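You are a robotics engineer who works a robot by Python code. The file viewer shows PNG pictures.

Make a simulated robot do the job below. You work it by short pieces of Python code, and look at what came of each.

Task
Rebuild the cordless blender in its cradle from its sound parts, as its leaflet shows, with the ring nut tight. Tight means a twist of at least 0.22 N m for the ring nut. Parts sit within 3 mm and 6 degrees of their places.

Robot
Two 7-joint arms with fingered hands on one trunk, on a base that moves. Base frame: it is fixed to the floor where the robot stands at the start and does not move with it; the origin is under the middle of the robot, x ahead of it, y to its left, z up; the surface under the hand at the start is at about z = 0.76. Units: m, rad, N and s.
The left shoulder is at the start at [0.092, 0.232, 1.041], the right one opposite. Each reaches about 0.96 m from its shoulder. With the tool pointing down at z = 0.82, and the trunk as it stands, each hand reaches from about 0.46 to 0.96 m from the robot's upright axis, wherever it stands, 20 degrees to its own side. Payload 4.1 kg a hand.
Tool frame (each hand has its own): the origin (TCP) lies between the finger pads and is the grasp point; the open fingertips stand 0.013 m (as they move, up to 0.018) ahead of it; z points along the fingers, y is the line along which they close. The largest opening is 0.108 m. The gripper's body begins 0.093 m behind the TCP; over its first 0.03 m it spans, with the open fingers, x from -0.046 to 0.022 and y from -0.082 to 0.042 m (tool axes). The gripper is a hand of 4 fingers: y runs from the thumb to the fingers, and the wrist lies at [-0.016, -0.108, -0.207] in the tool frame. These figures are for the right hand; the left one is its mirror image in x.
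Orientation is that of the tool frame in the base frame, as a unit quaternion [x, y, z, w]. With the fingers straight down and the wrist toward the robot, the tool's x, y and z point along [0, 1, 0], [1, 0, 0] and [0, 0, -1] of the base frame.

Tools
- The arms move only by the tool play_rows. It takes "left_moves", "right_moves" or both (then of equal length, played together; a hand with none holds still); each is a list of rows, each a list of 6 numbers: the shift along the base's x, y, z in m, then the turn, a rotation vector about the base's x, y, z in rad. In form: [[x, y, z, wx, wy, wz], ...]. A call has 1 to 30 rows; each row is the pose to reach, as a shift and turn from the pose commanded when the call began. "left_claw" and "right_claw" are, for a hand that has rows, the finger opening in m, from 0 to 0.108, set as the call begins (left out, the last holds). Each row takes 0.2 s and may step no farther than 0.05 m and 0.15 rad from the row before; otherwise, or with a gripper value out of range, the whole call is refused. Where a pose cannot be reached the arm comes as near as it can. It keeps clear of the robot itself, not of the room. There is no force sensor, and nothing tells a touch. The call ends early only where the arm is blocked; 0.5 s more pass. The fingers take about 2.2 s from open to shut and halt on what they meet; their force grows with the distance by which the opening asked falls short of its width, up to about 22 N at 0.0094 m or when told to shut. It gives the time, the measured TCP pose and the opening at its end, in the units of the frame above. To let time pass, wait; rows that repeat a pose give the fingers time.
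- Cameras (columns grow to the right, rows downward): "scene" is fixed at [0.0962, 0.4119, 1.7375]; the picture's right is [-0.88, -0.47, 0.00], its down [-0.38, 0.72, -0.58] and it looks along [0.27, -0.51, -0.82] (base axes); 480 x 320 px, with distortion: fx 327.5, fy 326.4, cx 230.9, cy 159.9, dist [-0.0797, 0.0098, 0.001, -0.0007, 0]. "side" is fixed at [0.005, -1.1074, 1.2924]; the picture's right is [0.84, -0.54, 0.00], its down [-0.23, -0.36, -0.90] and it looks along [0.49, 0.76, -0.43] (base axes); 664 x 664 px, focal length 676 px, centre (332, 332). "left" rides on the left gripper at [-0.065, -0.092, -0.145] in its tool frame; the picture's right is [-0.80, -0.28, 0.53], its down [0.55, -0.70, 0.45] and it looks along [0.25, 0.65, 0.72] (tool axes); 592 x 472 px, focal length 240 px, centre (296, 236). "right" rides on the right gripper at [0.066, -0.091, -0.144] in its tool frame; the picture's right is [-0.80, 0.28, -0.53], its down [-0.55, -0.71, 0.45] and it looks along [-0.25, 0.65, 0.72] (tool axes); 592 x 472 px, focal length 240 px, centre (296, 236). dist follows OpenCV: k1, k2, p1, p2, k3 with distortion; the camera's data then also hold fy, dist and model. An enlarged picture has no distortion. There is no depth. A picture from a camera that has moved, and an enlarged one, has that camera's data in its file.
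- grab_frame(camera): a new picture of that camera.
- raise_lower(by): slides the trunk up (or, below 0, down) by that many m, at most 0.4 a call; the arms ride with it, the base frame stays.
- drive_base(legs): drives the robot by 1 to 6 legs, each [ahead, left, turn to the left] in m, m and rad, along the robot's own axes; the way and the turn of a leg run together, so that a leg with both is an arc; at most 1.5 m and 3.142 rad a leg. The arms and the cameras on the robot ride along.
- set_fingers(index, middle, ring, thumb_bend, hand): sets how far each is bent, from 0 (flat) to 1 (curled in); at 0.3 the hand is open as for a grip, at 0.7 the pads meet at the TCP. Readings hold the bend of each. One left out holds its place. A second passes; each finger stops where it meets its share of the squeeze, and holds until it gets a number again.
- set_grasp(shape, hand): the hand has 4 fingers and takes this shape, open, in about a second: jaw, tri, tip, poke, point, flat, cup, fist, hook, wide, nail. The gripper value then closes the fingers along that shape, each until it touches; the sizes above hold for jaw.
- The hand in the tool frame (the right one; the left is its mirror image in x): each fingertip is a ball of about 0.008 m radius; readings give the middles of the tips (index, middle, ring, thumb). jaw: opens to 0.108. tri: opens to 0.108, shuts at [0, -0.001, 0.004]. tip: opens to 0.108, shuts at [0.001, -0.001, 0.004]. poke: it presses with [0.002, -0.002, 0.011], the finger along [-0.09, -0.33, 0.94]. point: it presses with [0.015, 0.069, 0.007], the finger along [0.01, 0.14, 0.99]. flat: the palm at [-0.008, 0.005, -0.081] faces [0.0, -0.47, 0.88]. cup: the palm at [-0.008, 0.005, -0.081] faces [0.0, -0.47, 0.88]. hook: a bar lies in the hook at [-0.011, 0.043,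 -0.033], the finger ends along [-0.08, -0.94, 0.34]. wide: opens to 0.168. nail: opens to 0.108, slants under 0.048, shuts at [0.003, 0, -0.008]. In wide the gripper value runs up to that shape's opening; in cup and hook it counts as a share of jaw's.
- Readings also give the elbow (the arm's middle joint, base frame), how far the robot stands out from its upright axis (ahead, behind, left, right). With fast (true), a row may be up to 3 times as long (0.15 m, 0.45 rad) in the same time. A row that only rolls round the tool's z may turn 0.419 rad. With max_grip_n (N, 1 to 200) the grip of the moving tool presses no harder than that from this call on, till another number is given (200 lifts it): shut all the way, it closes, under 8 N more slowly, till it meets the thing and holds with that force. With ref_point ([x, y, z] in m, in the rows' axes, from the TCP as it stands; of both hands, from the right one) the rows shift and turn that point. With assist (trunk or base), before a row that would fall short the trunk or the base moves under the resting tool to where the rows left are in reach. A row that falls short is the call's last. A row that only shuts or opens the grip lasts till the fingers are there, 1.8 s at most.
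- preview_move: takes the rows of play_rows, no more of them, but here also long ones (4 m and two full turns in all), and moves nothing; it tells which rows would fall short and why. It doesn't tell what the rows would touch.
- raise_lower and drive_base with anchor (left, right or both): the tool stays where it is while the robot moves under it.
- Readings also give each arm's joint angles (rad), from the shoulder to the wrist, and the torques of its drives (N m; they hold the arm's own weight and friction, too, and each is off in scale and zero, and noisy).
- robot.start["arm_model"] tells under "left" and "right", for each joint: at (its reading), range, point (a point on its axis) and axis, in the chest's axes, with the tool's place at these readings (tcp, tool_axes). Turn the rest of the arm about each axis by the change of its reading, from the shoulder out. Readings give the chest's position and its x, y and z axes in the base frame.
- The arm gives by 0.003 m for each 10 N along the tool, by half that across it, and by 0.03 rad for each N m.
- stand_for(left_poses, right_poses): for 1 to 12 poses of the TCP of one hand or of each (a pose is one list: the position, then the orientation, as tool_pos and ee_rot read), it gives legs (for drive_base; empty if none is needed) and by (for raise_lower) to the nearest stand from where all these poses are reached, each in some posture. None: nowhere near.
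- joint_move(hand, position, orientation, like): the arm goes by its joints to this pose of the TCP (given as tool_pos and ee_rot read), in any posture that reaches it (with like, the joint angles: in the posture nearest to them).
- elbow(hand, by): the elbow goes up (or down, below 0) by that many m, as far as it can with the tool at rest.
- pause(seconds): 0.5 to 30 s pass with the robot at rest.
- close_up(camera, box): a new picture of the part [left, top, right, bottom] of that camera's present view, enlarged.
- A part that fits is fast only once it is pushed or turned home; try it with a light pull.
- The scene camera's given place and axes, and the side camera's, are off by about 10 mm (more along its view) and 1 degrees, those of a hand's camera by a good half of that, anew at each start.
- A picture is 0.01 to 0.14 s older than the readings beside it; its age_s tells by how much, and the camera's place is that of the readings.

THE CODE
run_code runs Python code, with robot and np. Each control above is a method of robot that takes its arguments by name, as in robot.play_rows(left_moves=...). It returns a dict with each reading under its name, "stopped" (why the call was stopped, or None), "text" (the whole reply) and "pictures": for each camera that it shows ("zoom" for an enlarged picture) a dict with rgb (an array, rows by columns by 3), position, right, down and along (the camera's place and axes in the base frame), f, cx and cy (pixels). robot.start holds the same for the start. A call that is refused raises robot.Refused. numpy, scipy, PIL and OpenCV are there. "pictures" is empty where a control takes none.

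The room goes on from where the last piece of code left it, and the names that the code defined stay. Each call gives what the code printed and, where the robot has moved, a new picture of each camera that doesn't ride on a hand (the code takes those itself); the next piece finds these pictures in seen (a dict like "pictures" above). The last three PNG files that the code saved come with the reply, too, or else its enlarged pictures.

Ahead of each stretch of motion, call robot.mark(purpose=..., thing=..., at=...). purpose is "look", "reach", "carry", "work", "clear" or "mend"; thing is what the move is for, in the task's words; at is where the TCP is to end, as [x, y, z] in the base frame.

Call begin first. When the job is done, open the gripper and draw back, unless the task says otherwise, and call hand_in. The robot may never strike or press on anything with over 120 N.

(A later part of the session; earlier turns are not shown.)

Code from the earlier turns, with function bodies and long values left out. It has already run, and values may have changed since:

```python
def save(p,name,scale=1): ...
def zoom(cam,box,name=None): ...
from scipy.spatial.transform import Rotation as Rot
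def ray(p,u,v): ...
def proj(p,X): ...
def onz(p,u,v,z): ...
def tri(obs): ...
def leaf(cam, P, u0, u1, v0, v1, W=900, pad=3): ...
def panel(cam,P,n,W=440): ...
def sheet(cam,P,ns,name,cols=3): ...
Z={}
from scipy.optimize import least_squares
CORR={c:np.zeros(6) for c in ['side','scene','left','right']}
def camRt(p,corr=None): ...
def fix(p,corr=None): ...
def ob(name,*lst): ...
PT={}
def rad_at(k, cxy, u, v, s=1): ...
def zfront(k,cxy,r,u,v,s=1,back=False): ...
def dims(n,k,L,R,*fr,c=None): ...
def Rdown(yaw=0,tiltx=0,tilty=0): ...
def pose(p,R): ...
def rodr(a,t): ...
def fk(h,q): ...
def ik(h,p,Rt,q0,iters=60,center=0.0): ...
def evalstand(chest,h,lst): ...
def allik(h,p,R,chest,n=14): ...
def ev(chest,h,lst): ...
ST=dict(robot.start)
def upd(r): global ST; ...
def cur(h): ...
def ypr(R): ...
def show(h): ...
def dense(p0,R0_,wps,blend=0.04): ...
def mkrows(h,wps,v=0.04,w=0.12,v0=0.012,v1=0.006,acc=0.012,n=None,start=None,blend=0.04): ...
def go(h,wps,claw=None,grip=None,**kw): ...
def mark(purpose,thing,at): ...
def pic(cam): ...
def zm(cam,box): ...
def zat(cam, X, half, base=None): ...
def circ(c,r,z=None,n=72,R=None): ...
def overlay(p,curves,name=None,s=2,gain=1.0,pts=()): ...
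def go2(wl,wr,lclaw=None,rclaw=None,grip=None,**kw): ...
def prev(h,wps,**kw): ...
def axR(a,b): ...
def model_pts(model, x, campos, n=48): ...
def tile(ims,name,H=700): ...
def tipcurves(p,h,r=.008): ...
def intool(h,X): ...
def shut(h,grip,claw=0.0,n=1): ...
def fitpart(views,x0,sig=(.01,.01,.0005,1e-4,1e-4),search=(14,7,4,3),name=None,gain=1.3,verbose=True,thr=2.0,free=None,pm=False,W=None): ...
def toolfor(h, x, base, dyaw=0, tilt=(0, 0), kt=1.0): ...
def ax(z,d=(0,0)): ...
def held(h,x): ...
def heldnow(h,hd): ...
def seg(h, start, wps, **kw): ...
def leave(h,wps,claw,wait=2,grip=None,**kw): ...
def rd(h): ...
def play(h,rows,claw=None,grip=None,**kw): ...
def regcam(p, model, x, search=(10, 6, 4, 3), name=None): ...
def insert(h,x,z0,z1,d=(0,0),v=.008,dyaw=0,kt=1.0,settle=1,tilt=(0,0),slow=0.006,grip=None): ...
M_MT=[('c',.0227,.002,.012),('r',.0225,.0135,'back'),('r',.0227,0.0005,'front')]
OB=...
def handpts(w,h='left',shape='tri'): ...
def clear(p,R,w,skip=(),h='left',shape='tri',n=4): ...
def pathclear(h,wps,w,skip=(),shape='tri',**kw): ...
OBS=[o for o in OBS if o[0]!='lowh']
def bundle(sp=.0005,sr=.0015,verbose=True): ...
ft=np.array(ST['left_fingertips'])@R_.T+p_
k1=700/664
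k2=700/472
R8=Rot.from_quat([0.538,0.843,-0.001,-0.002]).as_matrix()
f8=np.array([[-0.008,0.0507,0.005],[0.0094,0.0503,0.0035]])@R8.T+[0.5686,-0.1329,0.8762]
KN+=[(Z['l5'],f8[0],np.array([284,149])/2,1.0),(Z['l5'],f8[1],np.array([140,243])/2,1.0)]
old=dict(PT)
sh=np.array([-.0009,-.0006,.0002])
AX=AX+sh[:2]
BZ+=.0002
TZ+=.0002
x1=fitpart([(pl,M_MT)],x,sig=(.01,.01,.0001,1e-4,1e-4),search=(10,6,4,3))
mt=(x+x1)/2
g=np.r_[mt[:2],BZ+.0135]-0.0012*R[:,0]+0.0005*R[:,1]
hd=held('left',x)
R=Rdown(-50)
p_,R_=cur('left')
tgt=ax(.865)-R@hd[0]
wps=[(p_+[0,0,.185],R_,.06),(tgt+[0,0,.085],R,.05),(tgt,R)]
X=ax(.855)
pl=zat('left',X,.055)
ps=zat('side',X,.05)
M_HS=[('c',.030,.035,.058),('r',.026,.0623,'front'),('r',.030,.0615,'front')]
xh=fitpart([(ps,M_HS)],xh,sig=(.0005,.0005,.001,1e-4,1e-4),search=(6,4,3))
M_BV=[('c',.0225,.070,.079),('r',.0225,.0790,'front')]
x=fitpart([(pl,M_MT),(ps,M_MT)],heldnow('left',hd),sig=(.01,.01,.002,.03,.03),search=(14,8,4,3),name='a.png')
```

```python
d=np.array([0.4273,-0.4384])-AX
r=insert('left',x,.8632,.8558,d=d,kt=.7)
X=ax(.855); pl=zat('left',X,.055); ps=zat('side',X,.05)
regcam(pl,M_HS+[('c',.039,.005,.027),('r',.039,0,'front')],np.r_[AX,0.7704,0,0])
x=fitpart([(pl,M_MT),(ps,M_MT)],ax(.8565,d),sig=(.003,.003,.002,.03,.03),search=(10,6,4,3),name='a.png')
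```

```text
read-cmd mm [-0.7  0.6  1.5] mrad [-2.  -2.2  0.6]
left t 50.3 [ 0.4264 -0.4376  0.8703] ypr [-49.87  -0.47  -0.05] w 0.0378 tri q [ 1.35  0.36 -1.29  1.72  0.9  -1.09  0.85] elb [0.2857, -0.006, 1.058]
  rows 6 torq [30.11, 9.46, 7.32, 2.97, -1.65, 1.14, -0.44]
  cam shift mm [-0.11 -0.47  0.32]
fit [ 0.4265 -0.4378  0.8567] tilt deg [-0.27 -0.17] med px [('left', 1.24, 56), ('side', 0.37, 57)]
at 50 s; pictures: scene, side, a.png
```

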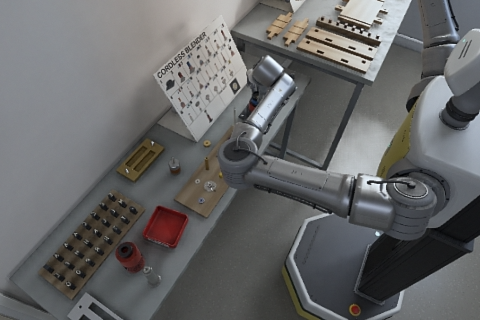

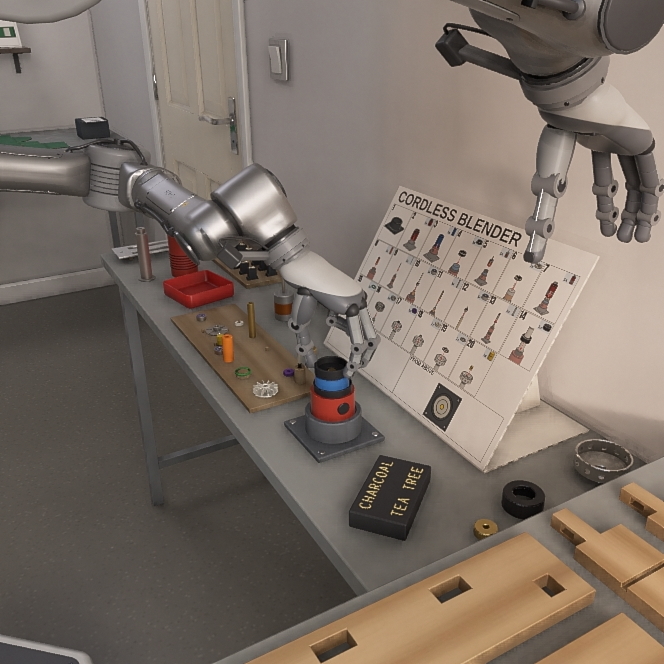

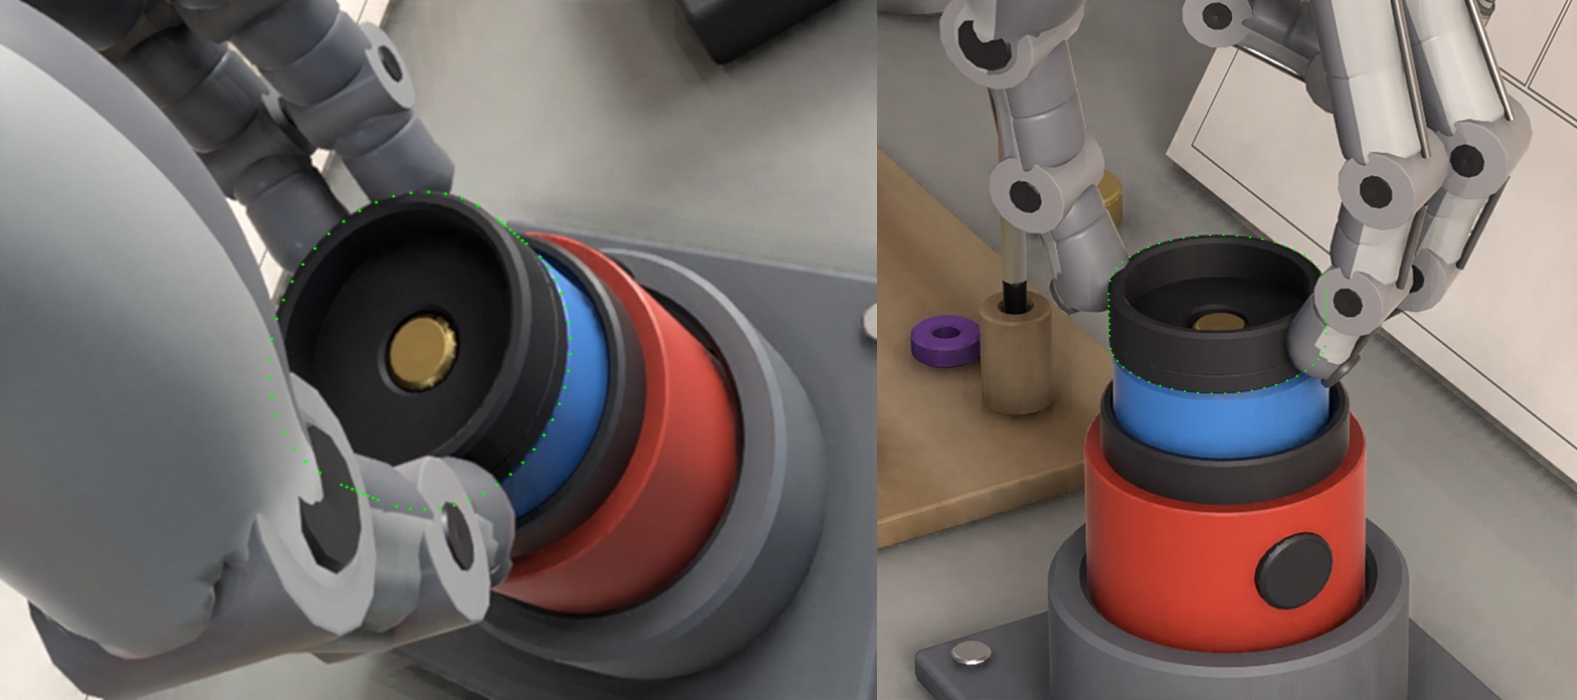

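```python
r=play('left',[[.0006,-.0005,.0002,0,0,0],[.0012,-.0011,.0002,0,0,0]]); show('left')
X=ax(.855); pl=zat('left',X,.055); ps=zat('side',X,.05)
regcam(pl,[('c',.039,.005,.027),('r',.039,0,'front'),('r',.0375,.03,(-110,110))],np.r_[AX,0.7702,0,0])
xh=fitpart([(pl,M_HS),(ps,M_HS)],xh,sig=(.002,.002,.001,1e-4,1e-4),search=(6,4,3))
x=fitpart([(pl,M_MT),(ps,M_MT)],ax(.8565),sig=(.003,.003,.002,.03,.03),search=(10,6,4,3),name='a.png')
```

```text
read-cmd mm [0.4 0.3 1.3] mrad [-0.8  0.4  0.5]
left t 51.2 [ 0.4287 -0.439   0.8703] ypr [-49.87  -0.32  -0.12] w 0.0381 tri q [ 1.35  0.35 -1.29  1.72  0.9  -1.09  0.85] elb [0.288, -0.0102, 1.0597]
  cam shift mm [-1.16 -0.07 -1.12]
fit [ 0.4281 -0.4384  0.7701] tilt deg [-0.  0.] med px [('left', 0.81, 79), ('side', 0.46, 86)]
fit [ 0.4277 -0.4382  0.8564] tilt deg [ 0.06 -0.47] med px [('left', 0.63, 53), ('side', 0.33, 58)]
at 51 s; pictures: scene, side, a.png
```

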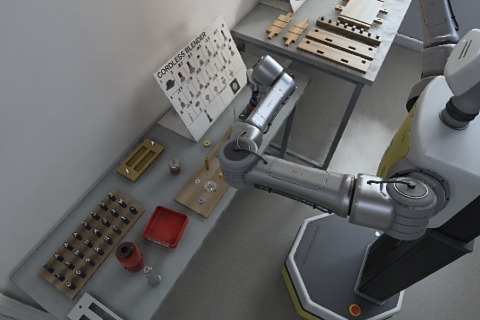

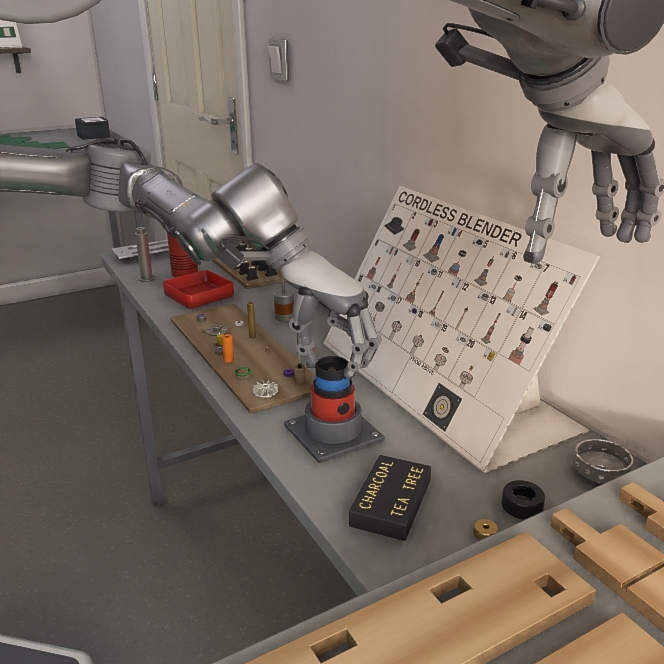

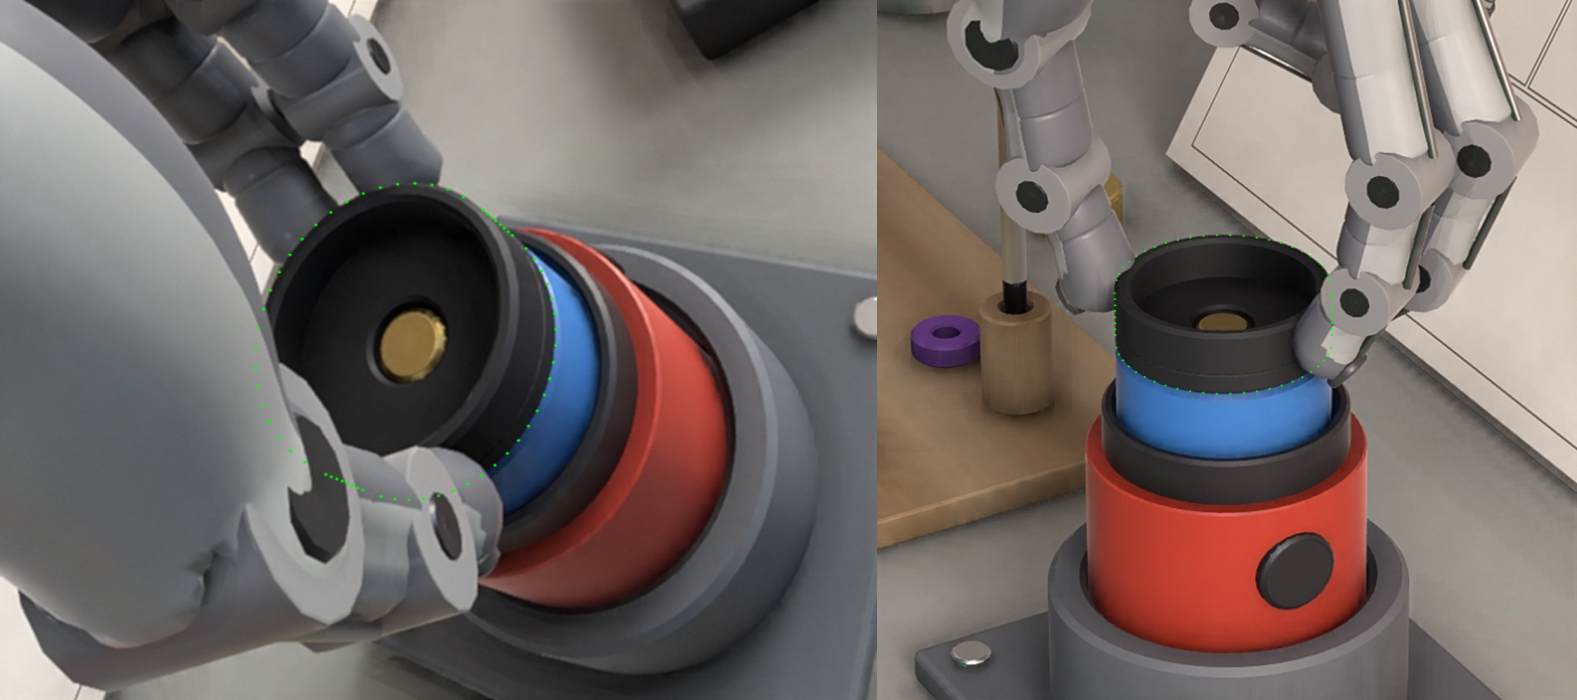

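```python
p_,R_=cur('left'); R=Rdown(-30); mo=np.r_[PT['motor'][:2],TZ]
g=mo+[0,0,.043]-0.001*R[:,0]
wps=[(p_+[0,0,.095],R_,.05),((.50,-.25,.975),Rdown(-40),.08),(g+[0,0,.135],R,.05),(g+[0,0,.035],R)]
if pathclear('left',wps,.06,['motor','mshaft'])>8:
    mark('reach','motor',g)
    r=leave('left',wps,.060,v0=.006)
M_MO=[('c',.019,.003,.048),('r',.019,.0125,'front'),('r',.019,.0345,'front'),('r',.0185,.0505,'back'),('c',.003,.056,.082),('r',.019,0.0005,'front')]
X=mo+[0,0,.04]; pl=zat('left',X,.055); ps=zat('side',X,.06)
x=fitpart([(pl,M_MO),(ps,M_MO)],mo,sig=(.01,.01,.0005,1e-4,1e-4),search=(12,7,4,3),name='a.png',free=(.0004,.001),pm=True); print(intool('left',x))
ph=zat('side',ax(.85),.05); xm=fitpart([(ph,M_MT)],ax(.8565),sig=(.001,.001,.002,.02,.02),search=(8,4,3),name='b.png')
```

```text
path clearance (44, 'shaft', array([ 0.469, -0.332,  0.971]))
  read-cmd mm [0.1 0.9 0.6] mrad [-4.6  2.5 -2.2]
left t 56.8 [ 0.558  -0.0561  0.8392] ypr [-30.16   0.02  -0.26] w 0.0599 tri q [ 1.09  0.97 -1.14  1.7   1.09 -0.9   0.52] elb [0.1962, 0.2218, 1.0614]
fit [ 0.5583 -0.0572  0.7621] tilt deg [-0. -0.] med px [('left', 1.19, 188), ('side', 0.38, 187)]
[('c', 0.0188, 0.003, 0.048), ('r', 0.0187, 0.013, 'front'), ('r', 0.0186, 0.0348, 'front'), ('r', 0.0187, 0.0506, 'back'), ('c', 0.003, 0.056, 0.082), ('r', 0.0189, 0.0005, 'front')]
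[-0.0005  0.0009  0.0771]
fit [ 0.4271 -0.4385  0.8568] tilt deg [-0.21 -0.07] med px [('side', 0.29, 64)]
at 57 s; pictures: scene, side, a.png, b.png
```

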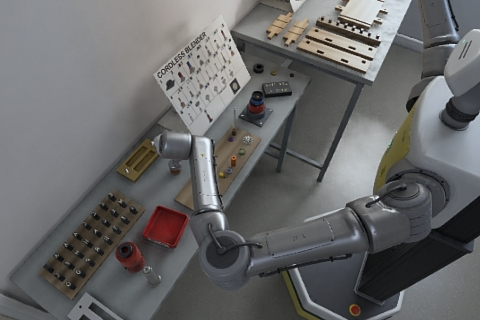

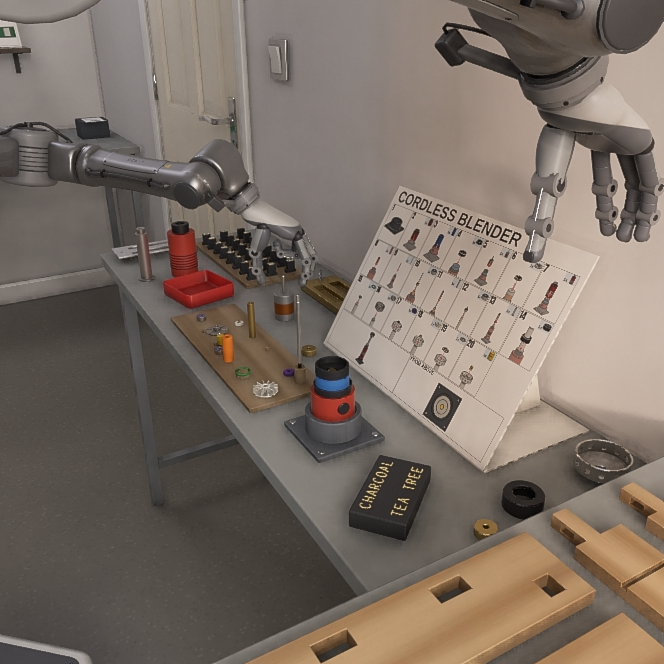

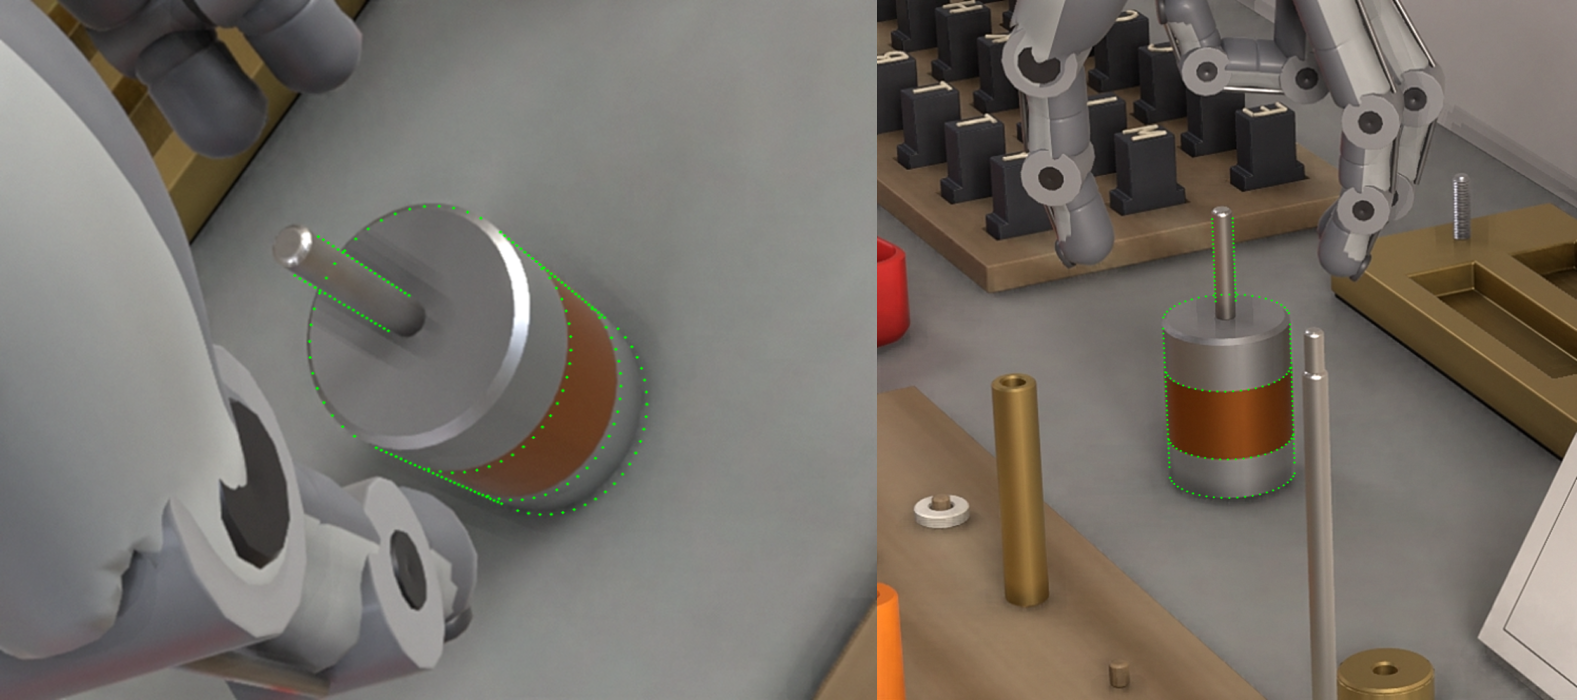

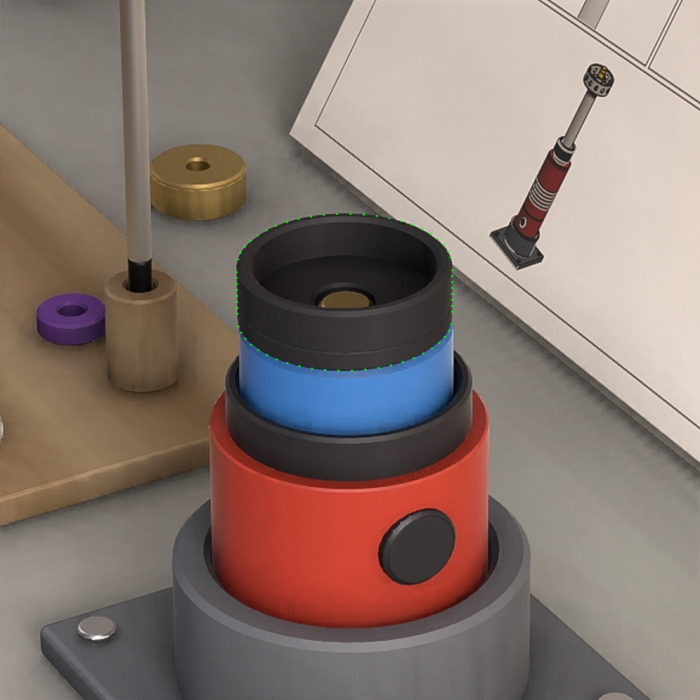

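```python
mo=x[:3].copy(); g=np.r_[mo[:2],TZ+.044]-0.0008*R[:,0]+0.0005*R[:,1]
r=go('left',[(g,R)],v=.015,v1=.003)
r=shut('left',15)
M_MO=[('c',.0188,.003,.030),('r',.0188,.013,'front'),('r',.0188,.0348,'front'),('r',.0187,.0506,'back'),('c',.003,.056,.082),('r',.0188,0.0005,'front')]
X=mo+[0,0,.04]; pl=zat('left',X,.055); ps=zat('side',X,.06)
x=fitpart([(pl,M_MO),(ps,M_MO)],mo,sig=(.01,.01,.001,.02,.02),search=(10,6,4,3)); print(intool('left',x))
OB.pop('motor');OB.pop('mshaft')
if 0.028<ST['left_width']<0.04:
    hd=held('left',x); R=Rdown(-50); p_,R_=cur('left'); tgt=ax(.8745)-R@hd[0]
    mark('carry','motor',tgt-[0,0,.013])
    r=go('left',[(p_+[0,0,.13],R_,.05),((.50,-.25,.995),Rdown(-42),.08),(tgt+[0,0,.07],R,.04),(tgt,R)],v=.04,v0=.008)
    X=ax(.885); pl=zat('left',X,.07); ps=zat('side',X,.075)
    regcam(pl,M_HS+[('c',.039,.005,.027),('r',.039,0,'front')],np.r_[AX+[0,.0004],0.7703,0,0])
    M_MV=[('c',.0227,.002,.012),('r',.0227,0.0005,'front'),('r',.0222,.0135,(-80,80))]
    xm=fitpart([(pl,M_MV),(ps,M_MV)],np.r_[xm[:3],0,0],sig=(.002,.002,.0005,1e-4,1e-4),search=(8,5,3),name='b.png')
    x=fitpart([(pl,M_MO),(ps,M_MO)],heldnow('left',hd),sig=(.01,.01,.002,.03,.03),search=(14,8,4,3),name='a.png'); print(intool('left',x))
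```

```text
read-cmd mm [-2.2  0.7  2.9] mrad [-3.6  0.8  4.1]
left t 57.7 [ 0.556  -0.0584  0.8082] ypr [-29.64  -0.06   0.1 ] w 0.0599 tri q [ 1.05  0.93 -1.15  1.68  1.02 -0.87  0.55] elb [0.194, 0.2166, 1.0397]
  read-cmd mm [-2.2  0.9  3.1] mrad [-5.3 -0.2  4.1]
left t 59.8 [ 0.556  -0.0582  0.8084] ypr [-29.64  -0.16   0.04] w 0.0303 tri q [ 1.05  0.93 -1.15  1.68  1.02 -0.87  0.55] elb [0.194, 0.2166, 1.0397]
[[-0.0107, 0.0203, 0.0046], [0.0102, 0.0212, 0.0036], [0.0268, -0.0074, -0.0664], [0.0018, -0.0266, 0.0022]] [0.61, 0.59, 0.99, 0.57]
fit [ 0.5582 -0.0557  0.762 ] tilt deg [-0.3  -0.47] med px [('left', 1.28, 158), ('side', 0.4, 168)]
[0.0032 0.0006 0.0464]
  read-cmd mm [0.8 0.3 0.2] mrad [-2.5  0.5 -2.5]
left t 63.9 [ 0.4281 -0.4413  0.918 ] ypr [-50.38   0.07   0.15] w 0.0287 tri q [ 1.44  0.37 -1.25  1.73  1.   -1.14  0.84] elb [0.2953, -0.0137, 1.0917]
  cam shift mm [-0.92 -0.9   0.51]
fit [ 0.4276 -0.4376  0.8566] tilt deg [0. 0.] med px [('left', 0.68, 55), ('side', 0.93, 56)]
fit [ 0.4282 -0.4392  0.8725] tilt deg [ 0.5  -0.43] med px [('left', 0.44, 168), ('side', 0.38, 174)]
[ 0.0013 -0.0014  0.0455]
at 64 s; pictures: scene, side, b.png, a.png
```

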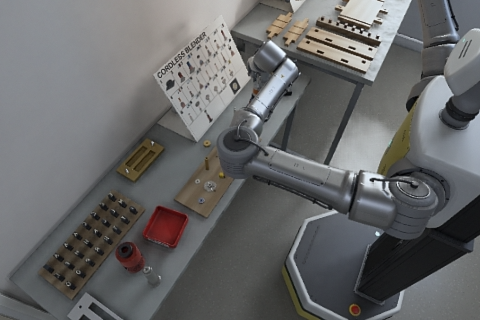

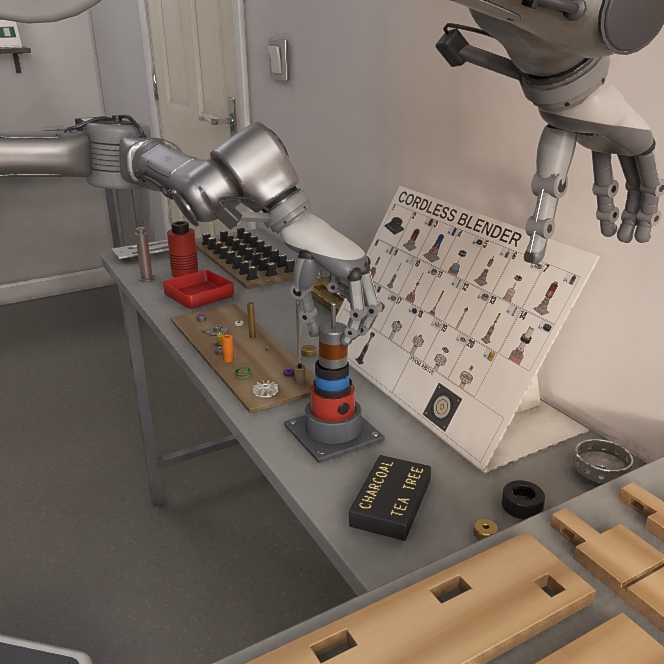

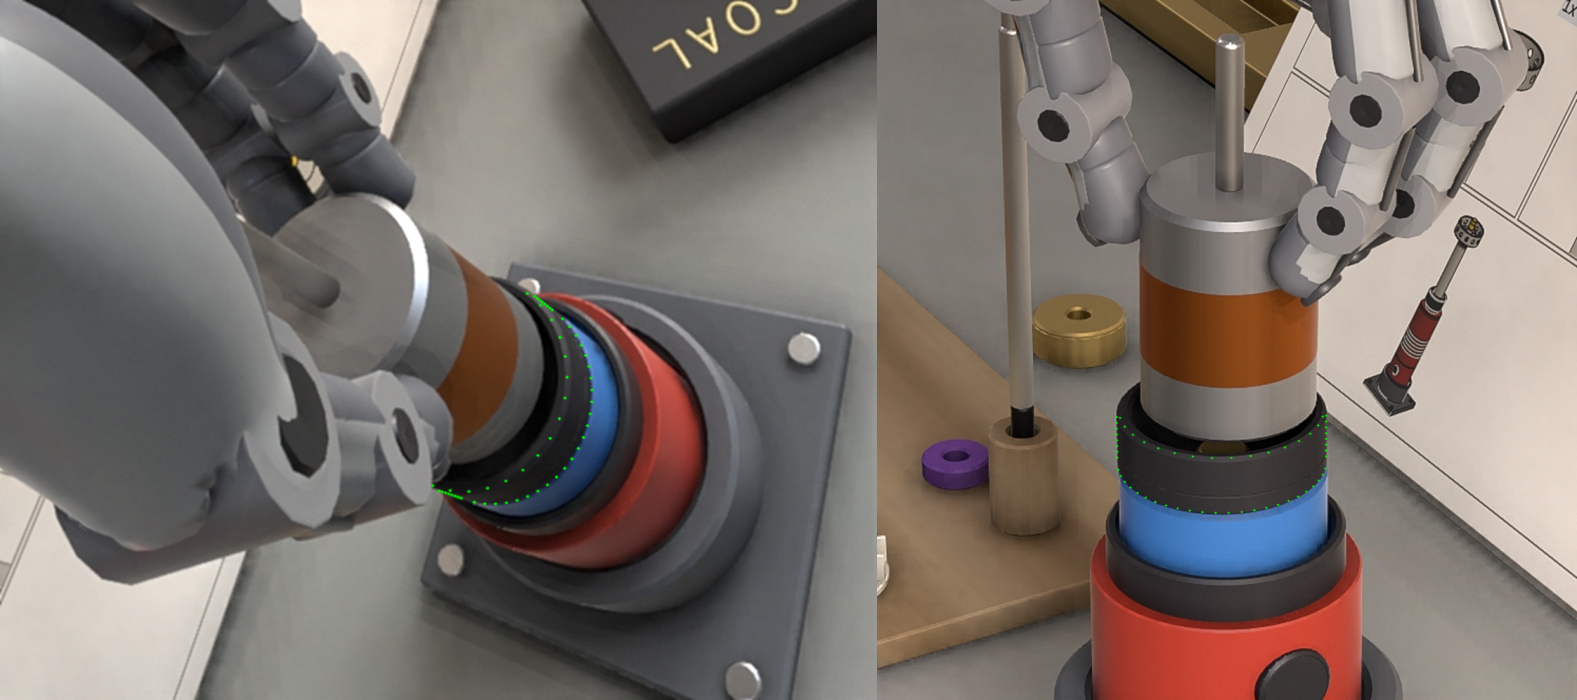

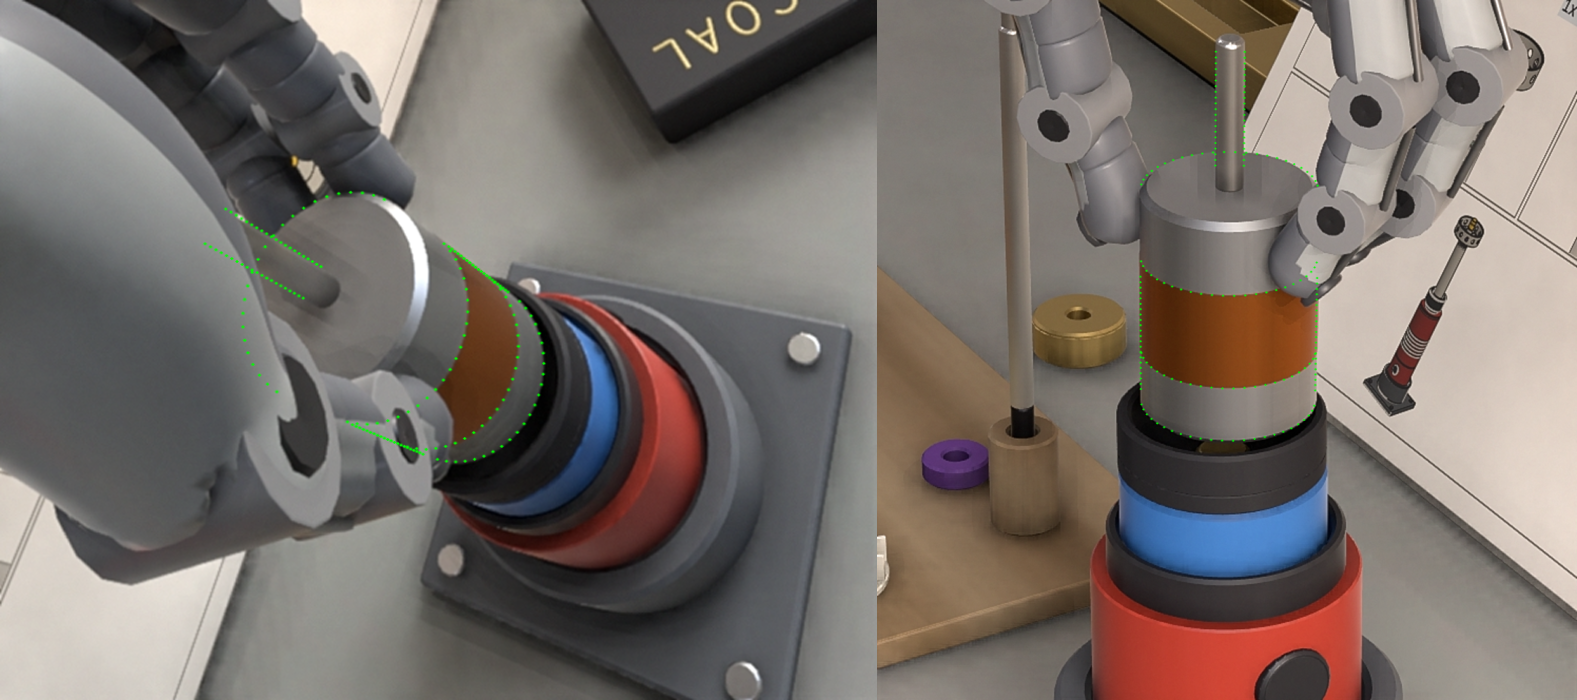

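```python
hd=held('left',x)
d=np.array([0.4276,-0.4380])-AX+[.0010,-.0002]
r=insert('left',x,.8722,.8595,d=d,kt=.7,slow=.01)
print(heldnow('left',hd))
X=ax(.875); pl=zat('left',X,.07); ps=zat('side',X,.075)
regcam(pl,M_HS+[('c',.039,.005,.027),('r',.039,0,'front')],np.r_[AX+[0,.0004],0.7703,0,0])
M_MO2=M_MO[1:5]+[('c',.0188,.013,.030)]
x=fitpart([(pl,M_MO2),(ps,M_MO2)],heldnow('left',hd),sig=(.01,.01,.002,.03,.03),search=(10,6,4,3),name='a.png'); print(intool('left',x))
```

```text
read-cmd mm [ 0.1 -0.4  3.3] mrad [-4.8  3.8 -2.5]
left t 66.2 [ 0.4275 -0.4408  0.9081] ypr [-50.38  -0.36  -0.01] w 0.0291 tri q [ 1.41  0.37 -1.25  1.73  0.97 -1.13  0.84] elb [0.2892, -0.009, 1.0832]
  rows 9 torq [30.44, 7.63, 5.49, 1.72, -1.13, 0.83, -0.51]
[ 0.4278 -0.4391  0.8626  0.006   0.0001]
  cam shift mm [0.19 0.11 0.45]
fit [ 0.4287 -0.4383  0.8622] tilt deg [0.22 0.24] med px [('left', 0.62, 122), ('side', 0.35, 134)]
[ 0.0025 -0.0015  0.0459]
at 66 s; pictures: scene, side, a.png
```

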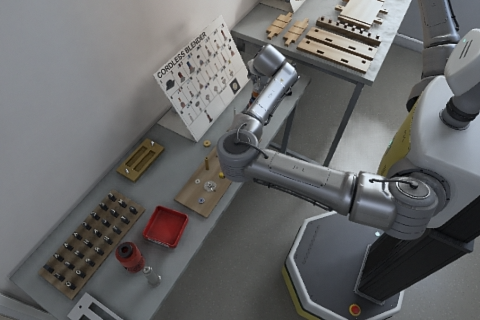

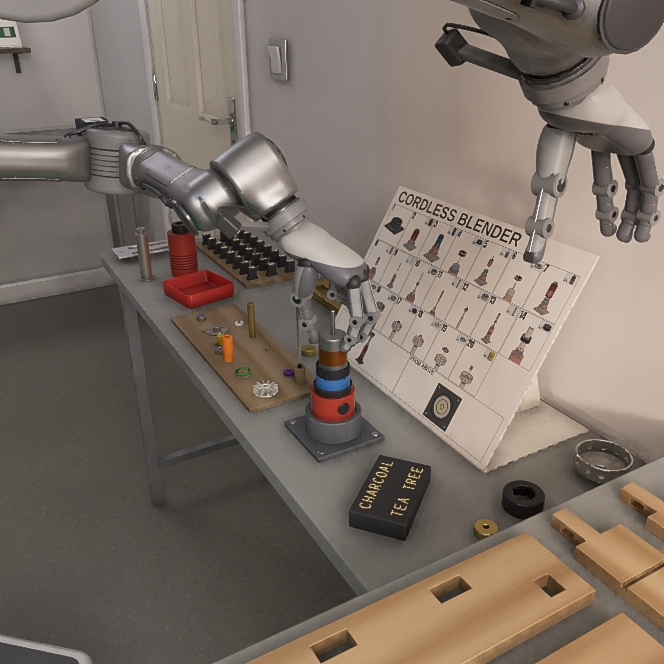

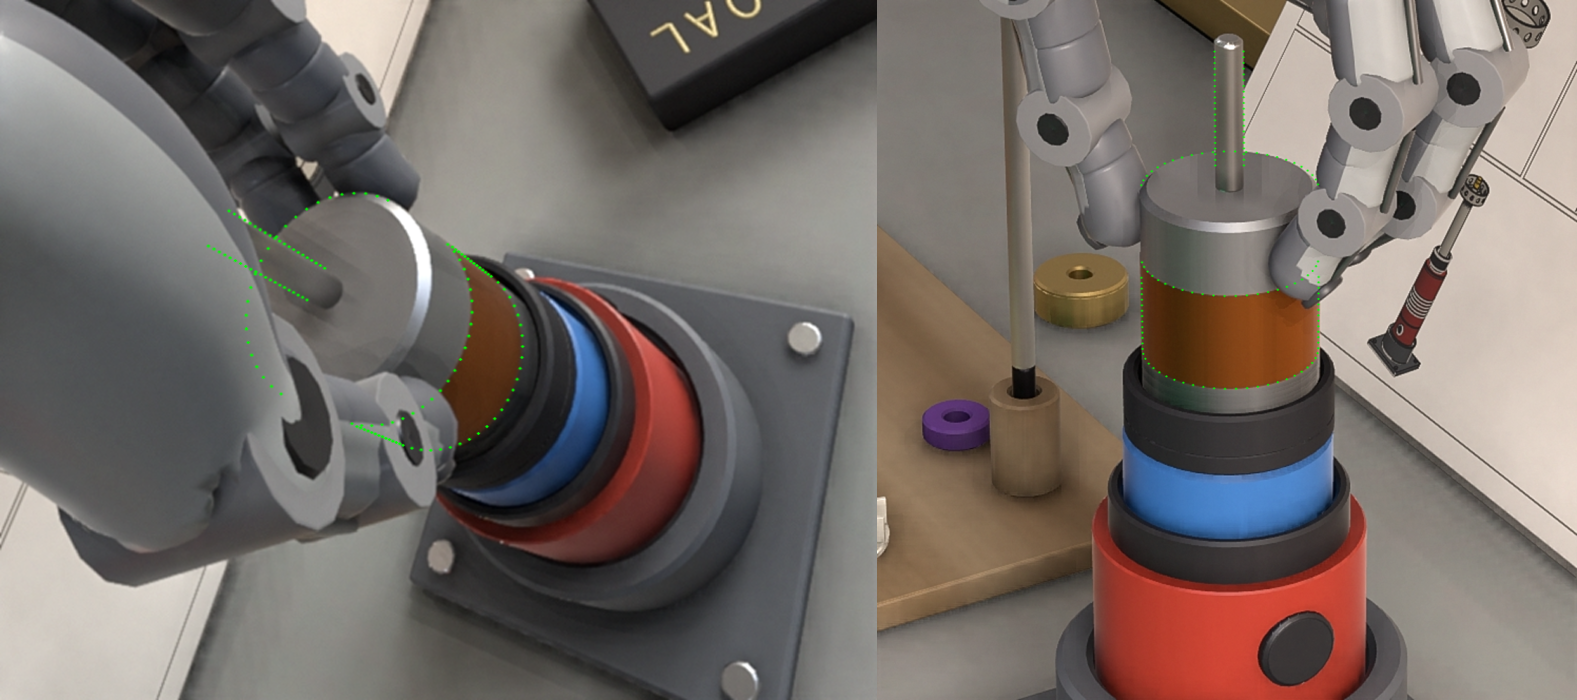

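```python
fan=np.r_[PT['fan'][:2],BZ]
OB['stack']=(AX,.039,.80); OB['stack2']=(AX,.03,.95)
chest=np.array(ST['chest position'])
for yaw in (-60,-70,-80,-90,-100):
    for tl in (0,7):
        R=Rdown(yaw,0,tl); g=fan+[0,0,.0135]
        print(yaw,tl,clear(g,R,.052,['fan'],n=3),ev(chest,'left',[(g,R)]))
pf=zat('scene',fan,.04); save(pf,'a.png',2); pf=zat('side',fan,.04); save(pf,'b.png',1.3)
```

```text
-60 0 [(0, 'shaft'), (8, 'oring'), (24, 'stand')] 0.55
-60 7 [(8, 'oring'), (11, 'shaft'), (24, 'stand')] 0.52
-70 0 [(2, 'shaft'), (5, 'oring'), (27, 'stand')] 0.59
-70 7 [(6, 'oring'), (14, 'shaft'), (30, 'stand')] 0.54
-80 0 [(5, 'oring'), (5, 'shaft'), (29, 'stand')] 0.63
-80 7 [(5, 'oring'), (18, 'shaft'), (35, 'stand')] 0.57
-90 0 [(6, 'shaft'), (7, 'oring'), (31, 'stand')] 0.70
-90 7 [(7, 'oring'), (19, 'shaft'), (34, 'seal')] 0.61
-100 0 [(6, 'shaft'), (11, 'oring'), (28, 'seal')] 0.77
-100 7 [(11, 'oring'), (19, 'shaft'), (28, 'seal')] 0.67
at 66 s; pictures: a.png, b.png
```

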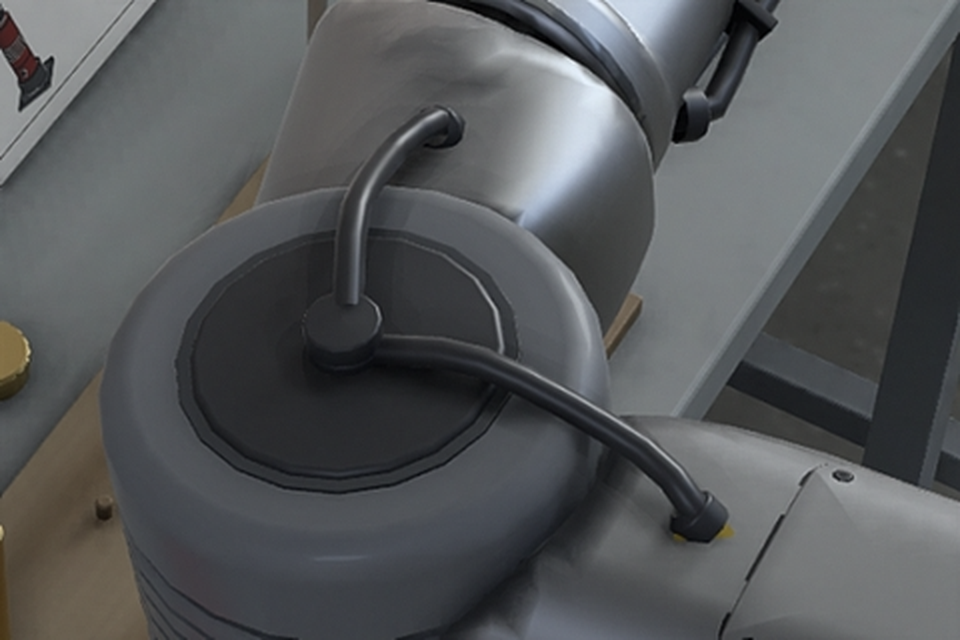

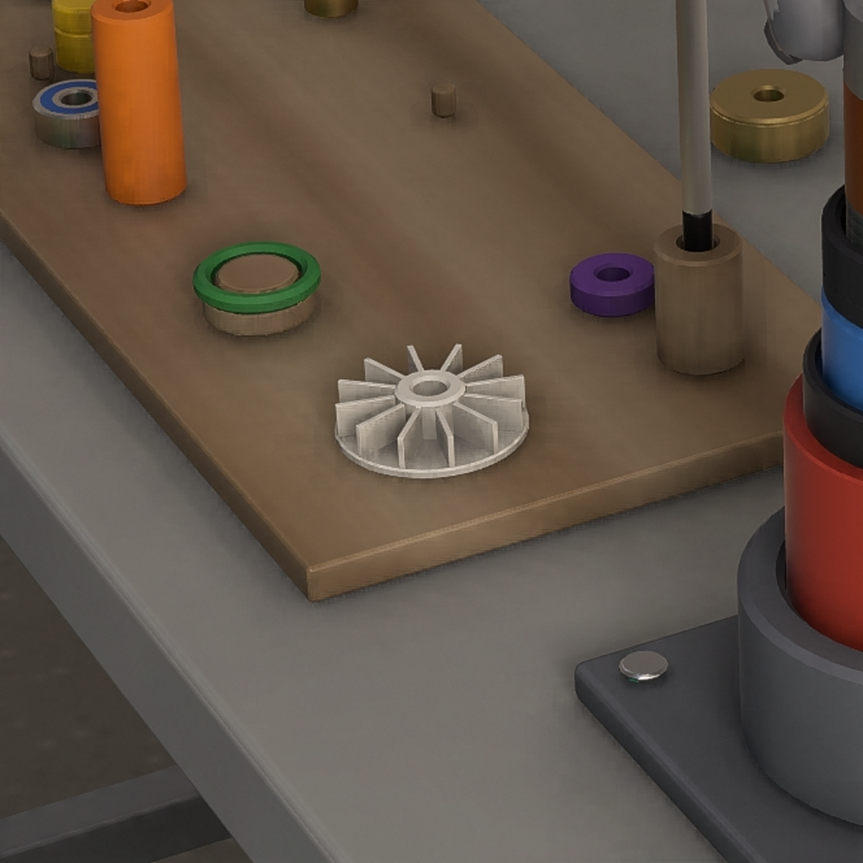

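```python
OB.pop('stack2'); OB['stack3']=(AX,.03,.8425)
p_,R_=cur('left'); R=Rdown(-100,0,5)
g=fan+[0,0,.0133]-0.0008*R[:,0]
wps=[(p_+[0,0,.085],R_,.04),(g+[-.008,0,.20],Rdown(-95,0,5),.06),(g+[-.003,0,.08],R,.03),(g+[0,0,.025],R)]
if pathclear('left',wps,.054,['fan'])>8:
    mark('reach','fan',g)
    r=leave('left',wps,.054,v0=.006,v1=.003)
M_FAN=[('r',.0187,0.0003,'front'),('r',.0064,.0097,'all'),('r',.0037,.0098,'all')]
X=fan+[0,0,.01]; pl=zat('left',X,.04); ps=zat('side',X,.05)
x=fitpart([(pl,M_FAN),(ps,M_FAN)],fan,sig=(.01,.01,.0005,1e-4,1e-4),search=(10,6,4,3),name='a.png',free=(.0004,.0005),pm=True); print(intool('left',x))
ph=zat('side',ax(.90),.06); xmo=fitpart([(ph,M_MO2)],ax(.862),sig=(.001,.001,.002,.02,.02),search=(8,4,3),name='b.png')
```

```text
path clearance (16, 'shaft', array([ 0.394, -0.297,  0.809]))
  read-cmd mm [-0.7  0.2  0.9] mrad [-0.6  5.   1.5]
left t 71.4 [ 0.3933 -0.2962  0.804 ] ypr [-99.77  -0.03   5.07] w 0.0537 tri q [ 1.16  0.66 -1.19  1.86  1.48 -0.96 -0.44] elb [0.249, 0.1239, 1.0265]
fit [ 0.3948 -0.2979  0.7685] tilt deg [-0. -0.] med px [('left', 0.39, 118), ('side', 1.51, 107)]
[('r', 0.0188, 0.0006, 'front'), ('r', 0.0066, 0.0098, 'all'), ('r', 0.0038, 0.0097, 'all')]
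[-0.0014  0.0014  0.0355]
fit [ 0.4281 -0.4392  0.8627] tilt deg [0.33 0.39] med px [('side', 0.26, 137)]
at 71 s; pictures: scene, side, a.png, b.png
```

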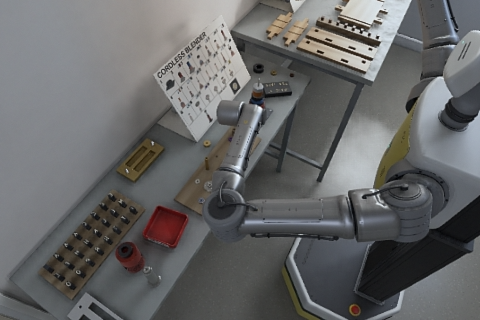

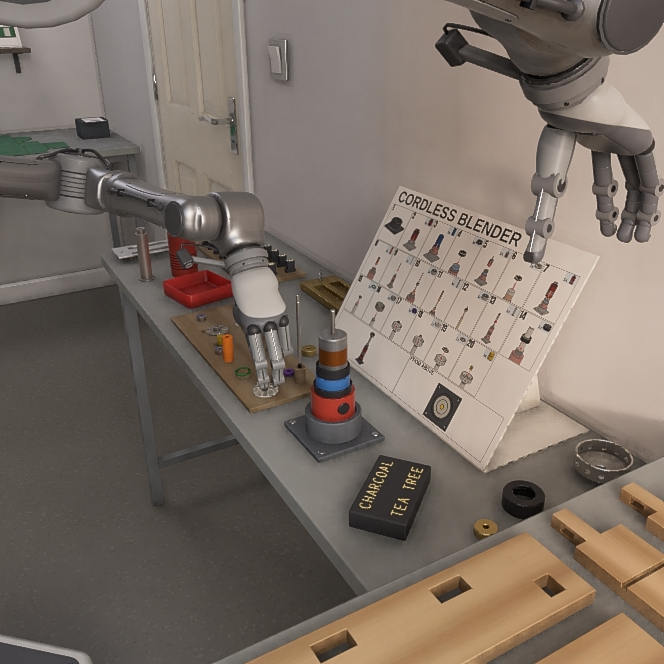

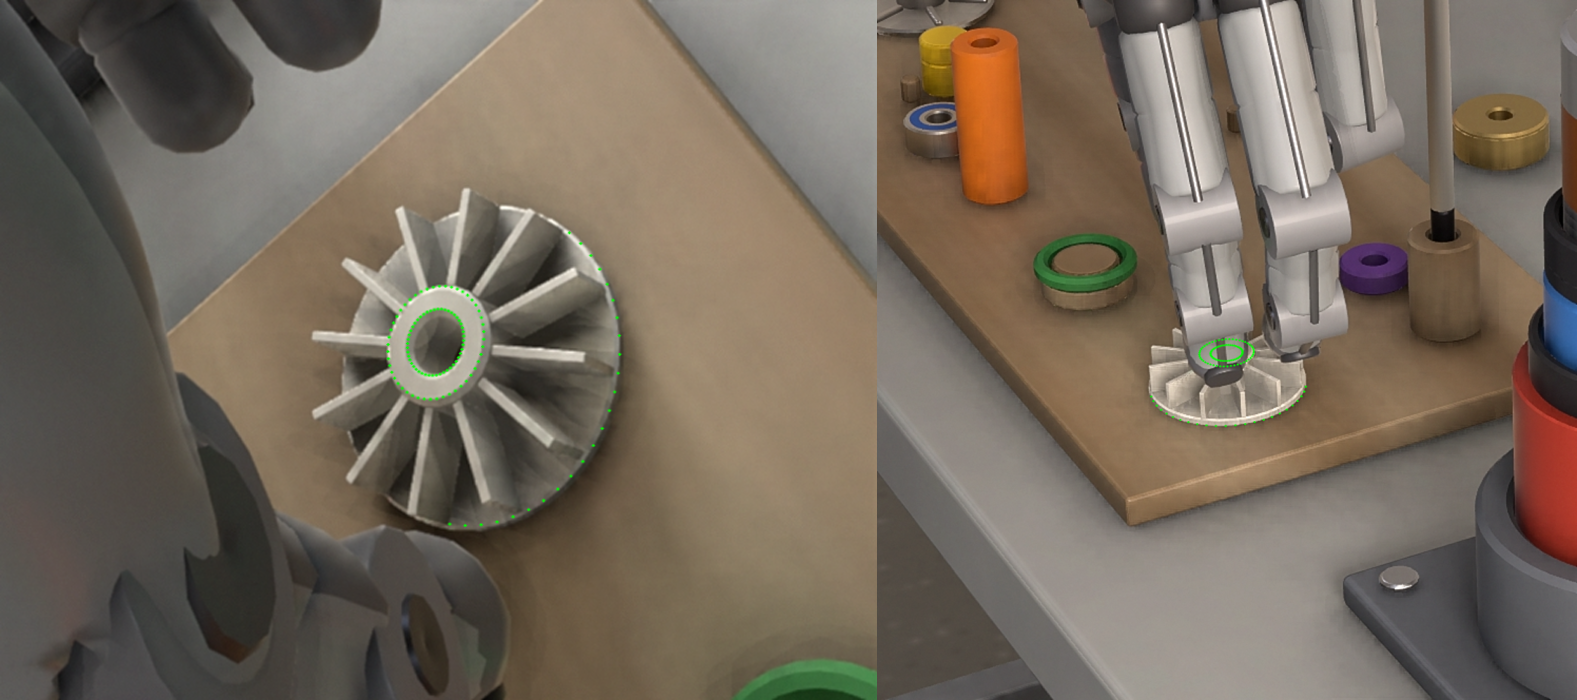

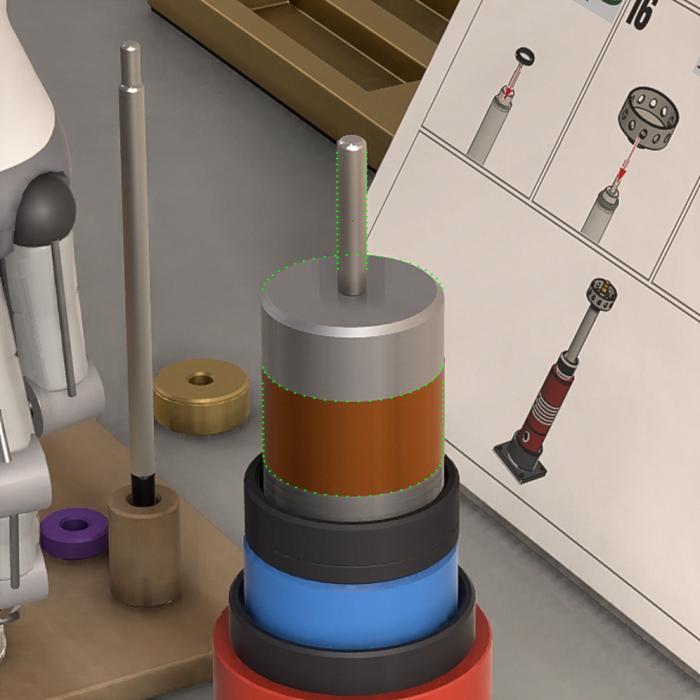

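```python
fan=x[:3].copy(); g=np.r_[fan[:2],BZ+.0130]-0.0008*R[:,0]*[1,1,0]+0.0008*R[:,1]
r=go('left',[(g,R)],v=.012,v1=.003)
print(g)
r=shut('left',8)
X=fan+[0,0,.008]; pl=zat('left',X,.035); ps=zat('side',X,.05)
M_FAN=[('r',.0188,0.0006,'front'),('r',.0066,.0098,'all'),('r',.0038,.0097,'all')]
x=fitpart([(pl,M_FAN),(ps,M_FAN[:1])],fan,sig=(.01,.01,.001,.03,.03),search=(12,6,4,3),name='a.png'); print(intool('left',x))
```

```text
read-cmd mm [-1.   1.6  1.3] mrad [-1.3  4.   5.5]
left t 72.4 [ 0.3936 -0.2972  0.7816] ypr [-99.77  -0.03   5.07] w 0.0537 tri q [ 1.14  0.64 -1.21  1.83  1.46 -0.94 -0.46] elb [0.2475, 0.1175, 1.0138]
[ 0.3939 -0.2985  0.7812]
  read-cmd mm [-0.3 -0.   2. ] mrad [-1.5  2.   5.6]
left t 75.0 [ 0.3943 -0.2988  0.7823] ypr [-99.77  -0.02   5.18] w 0.0309 tri q [ 1.14  0.63 -1.21  1.83  1.46 -0.94 -0.46] elb [0.2489, 0.1142, 1.0134]
[[-0.0099, 0.0224, 0.0039], [0.0097, 0.0216, 0.0033], [0.0263, -0.0059, -0.0712], [0.0022, -0.0258, 0.0029]] [0.59, 0.6, 1.0, 0.58]
fit [ 0.3963 -0.2995  0.7681] tilt deg [ 0.29 -0.1 ] med px [('left', 0.64, 118), ('side', 2.27, 24)]
[0.0008 0.0003 0.0143]
at 75 s; pictures: scene, side, a.png
```

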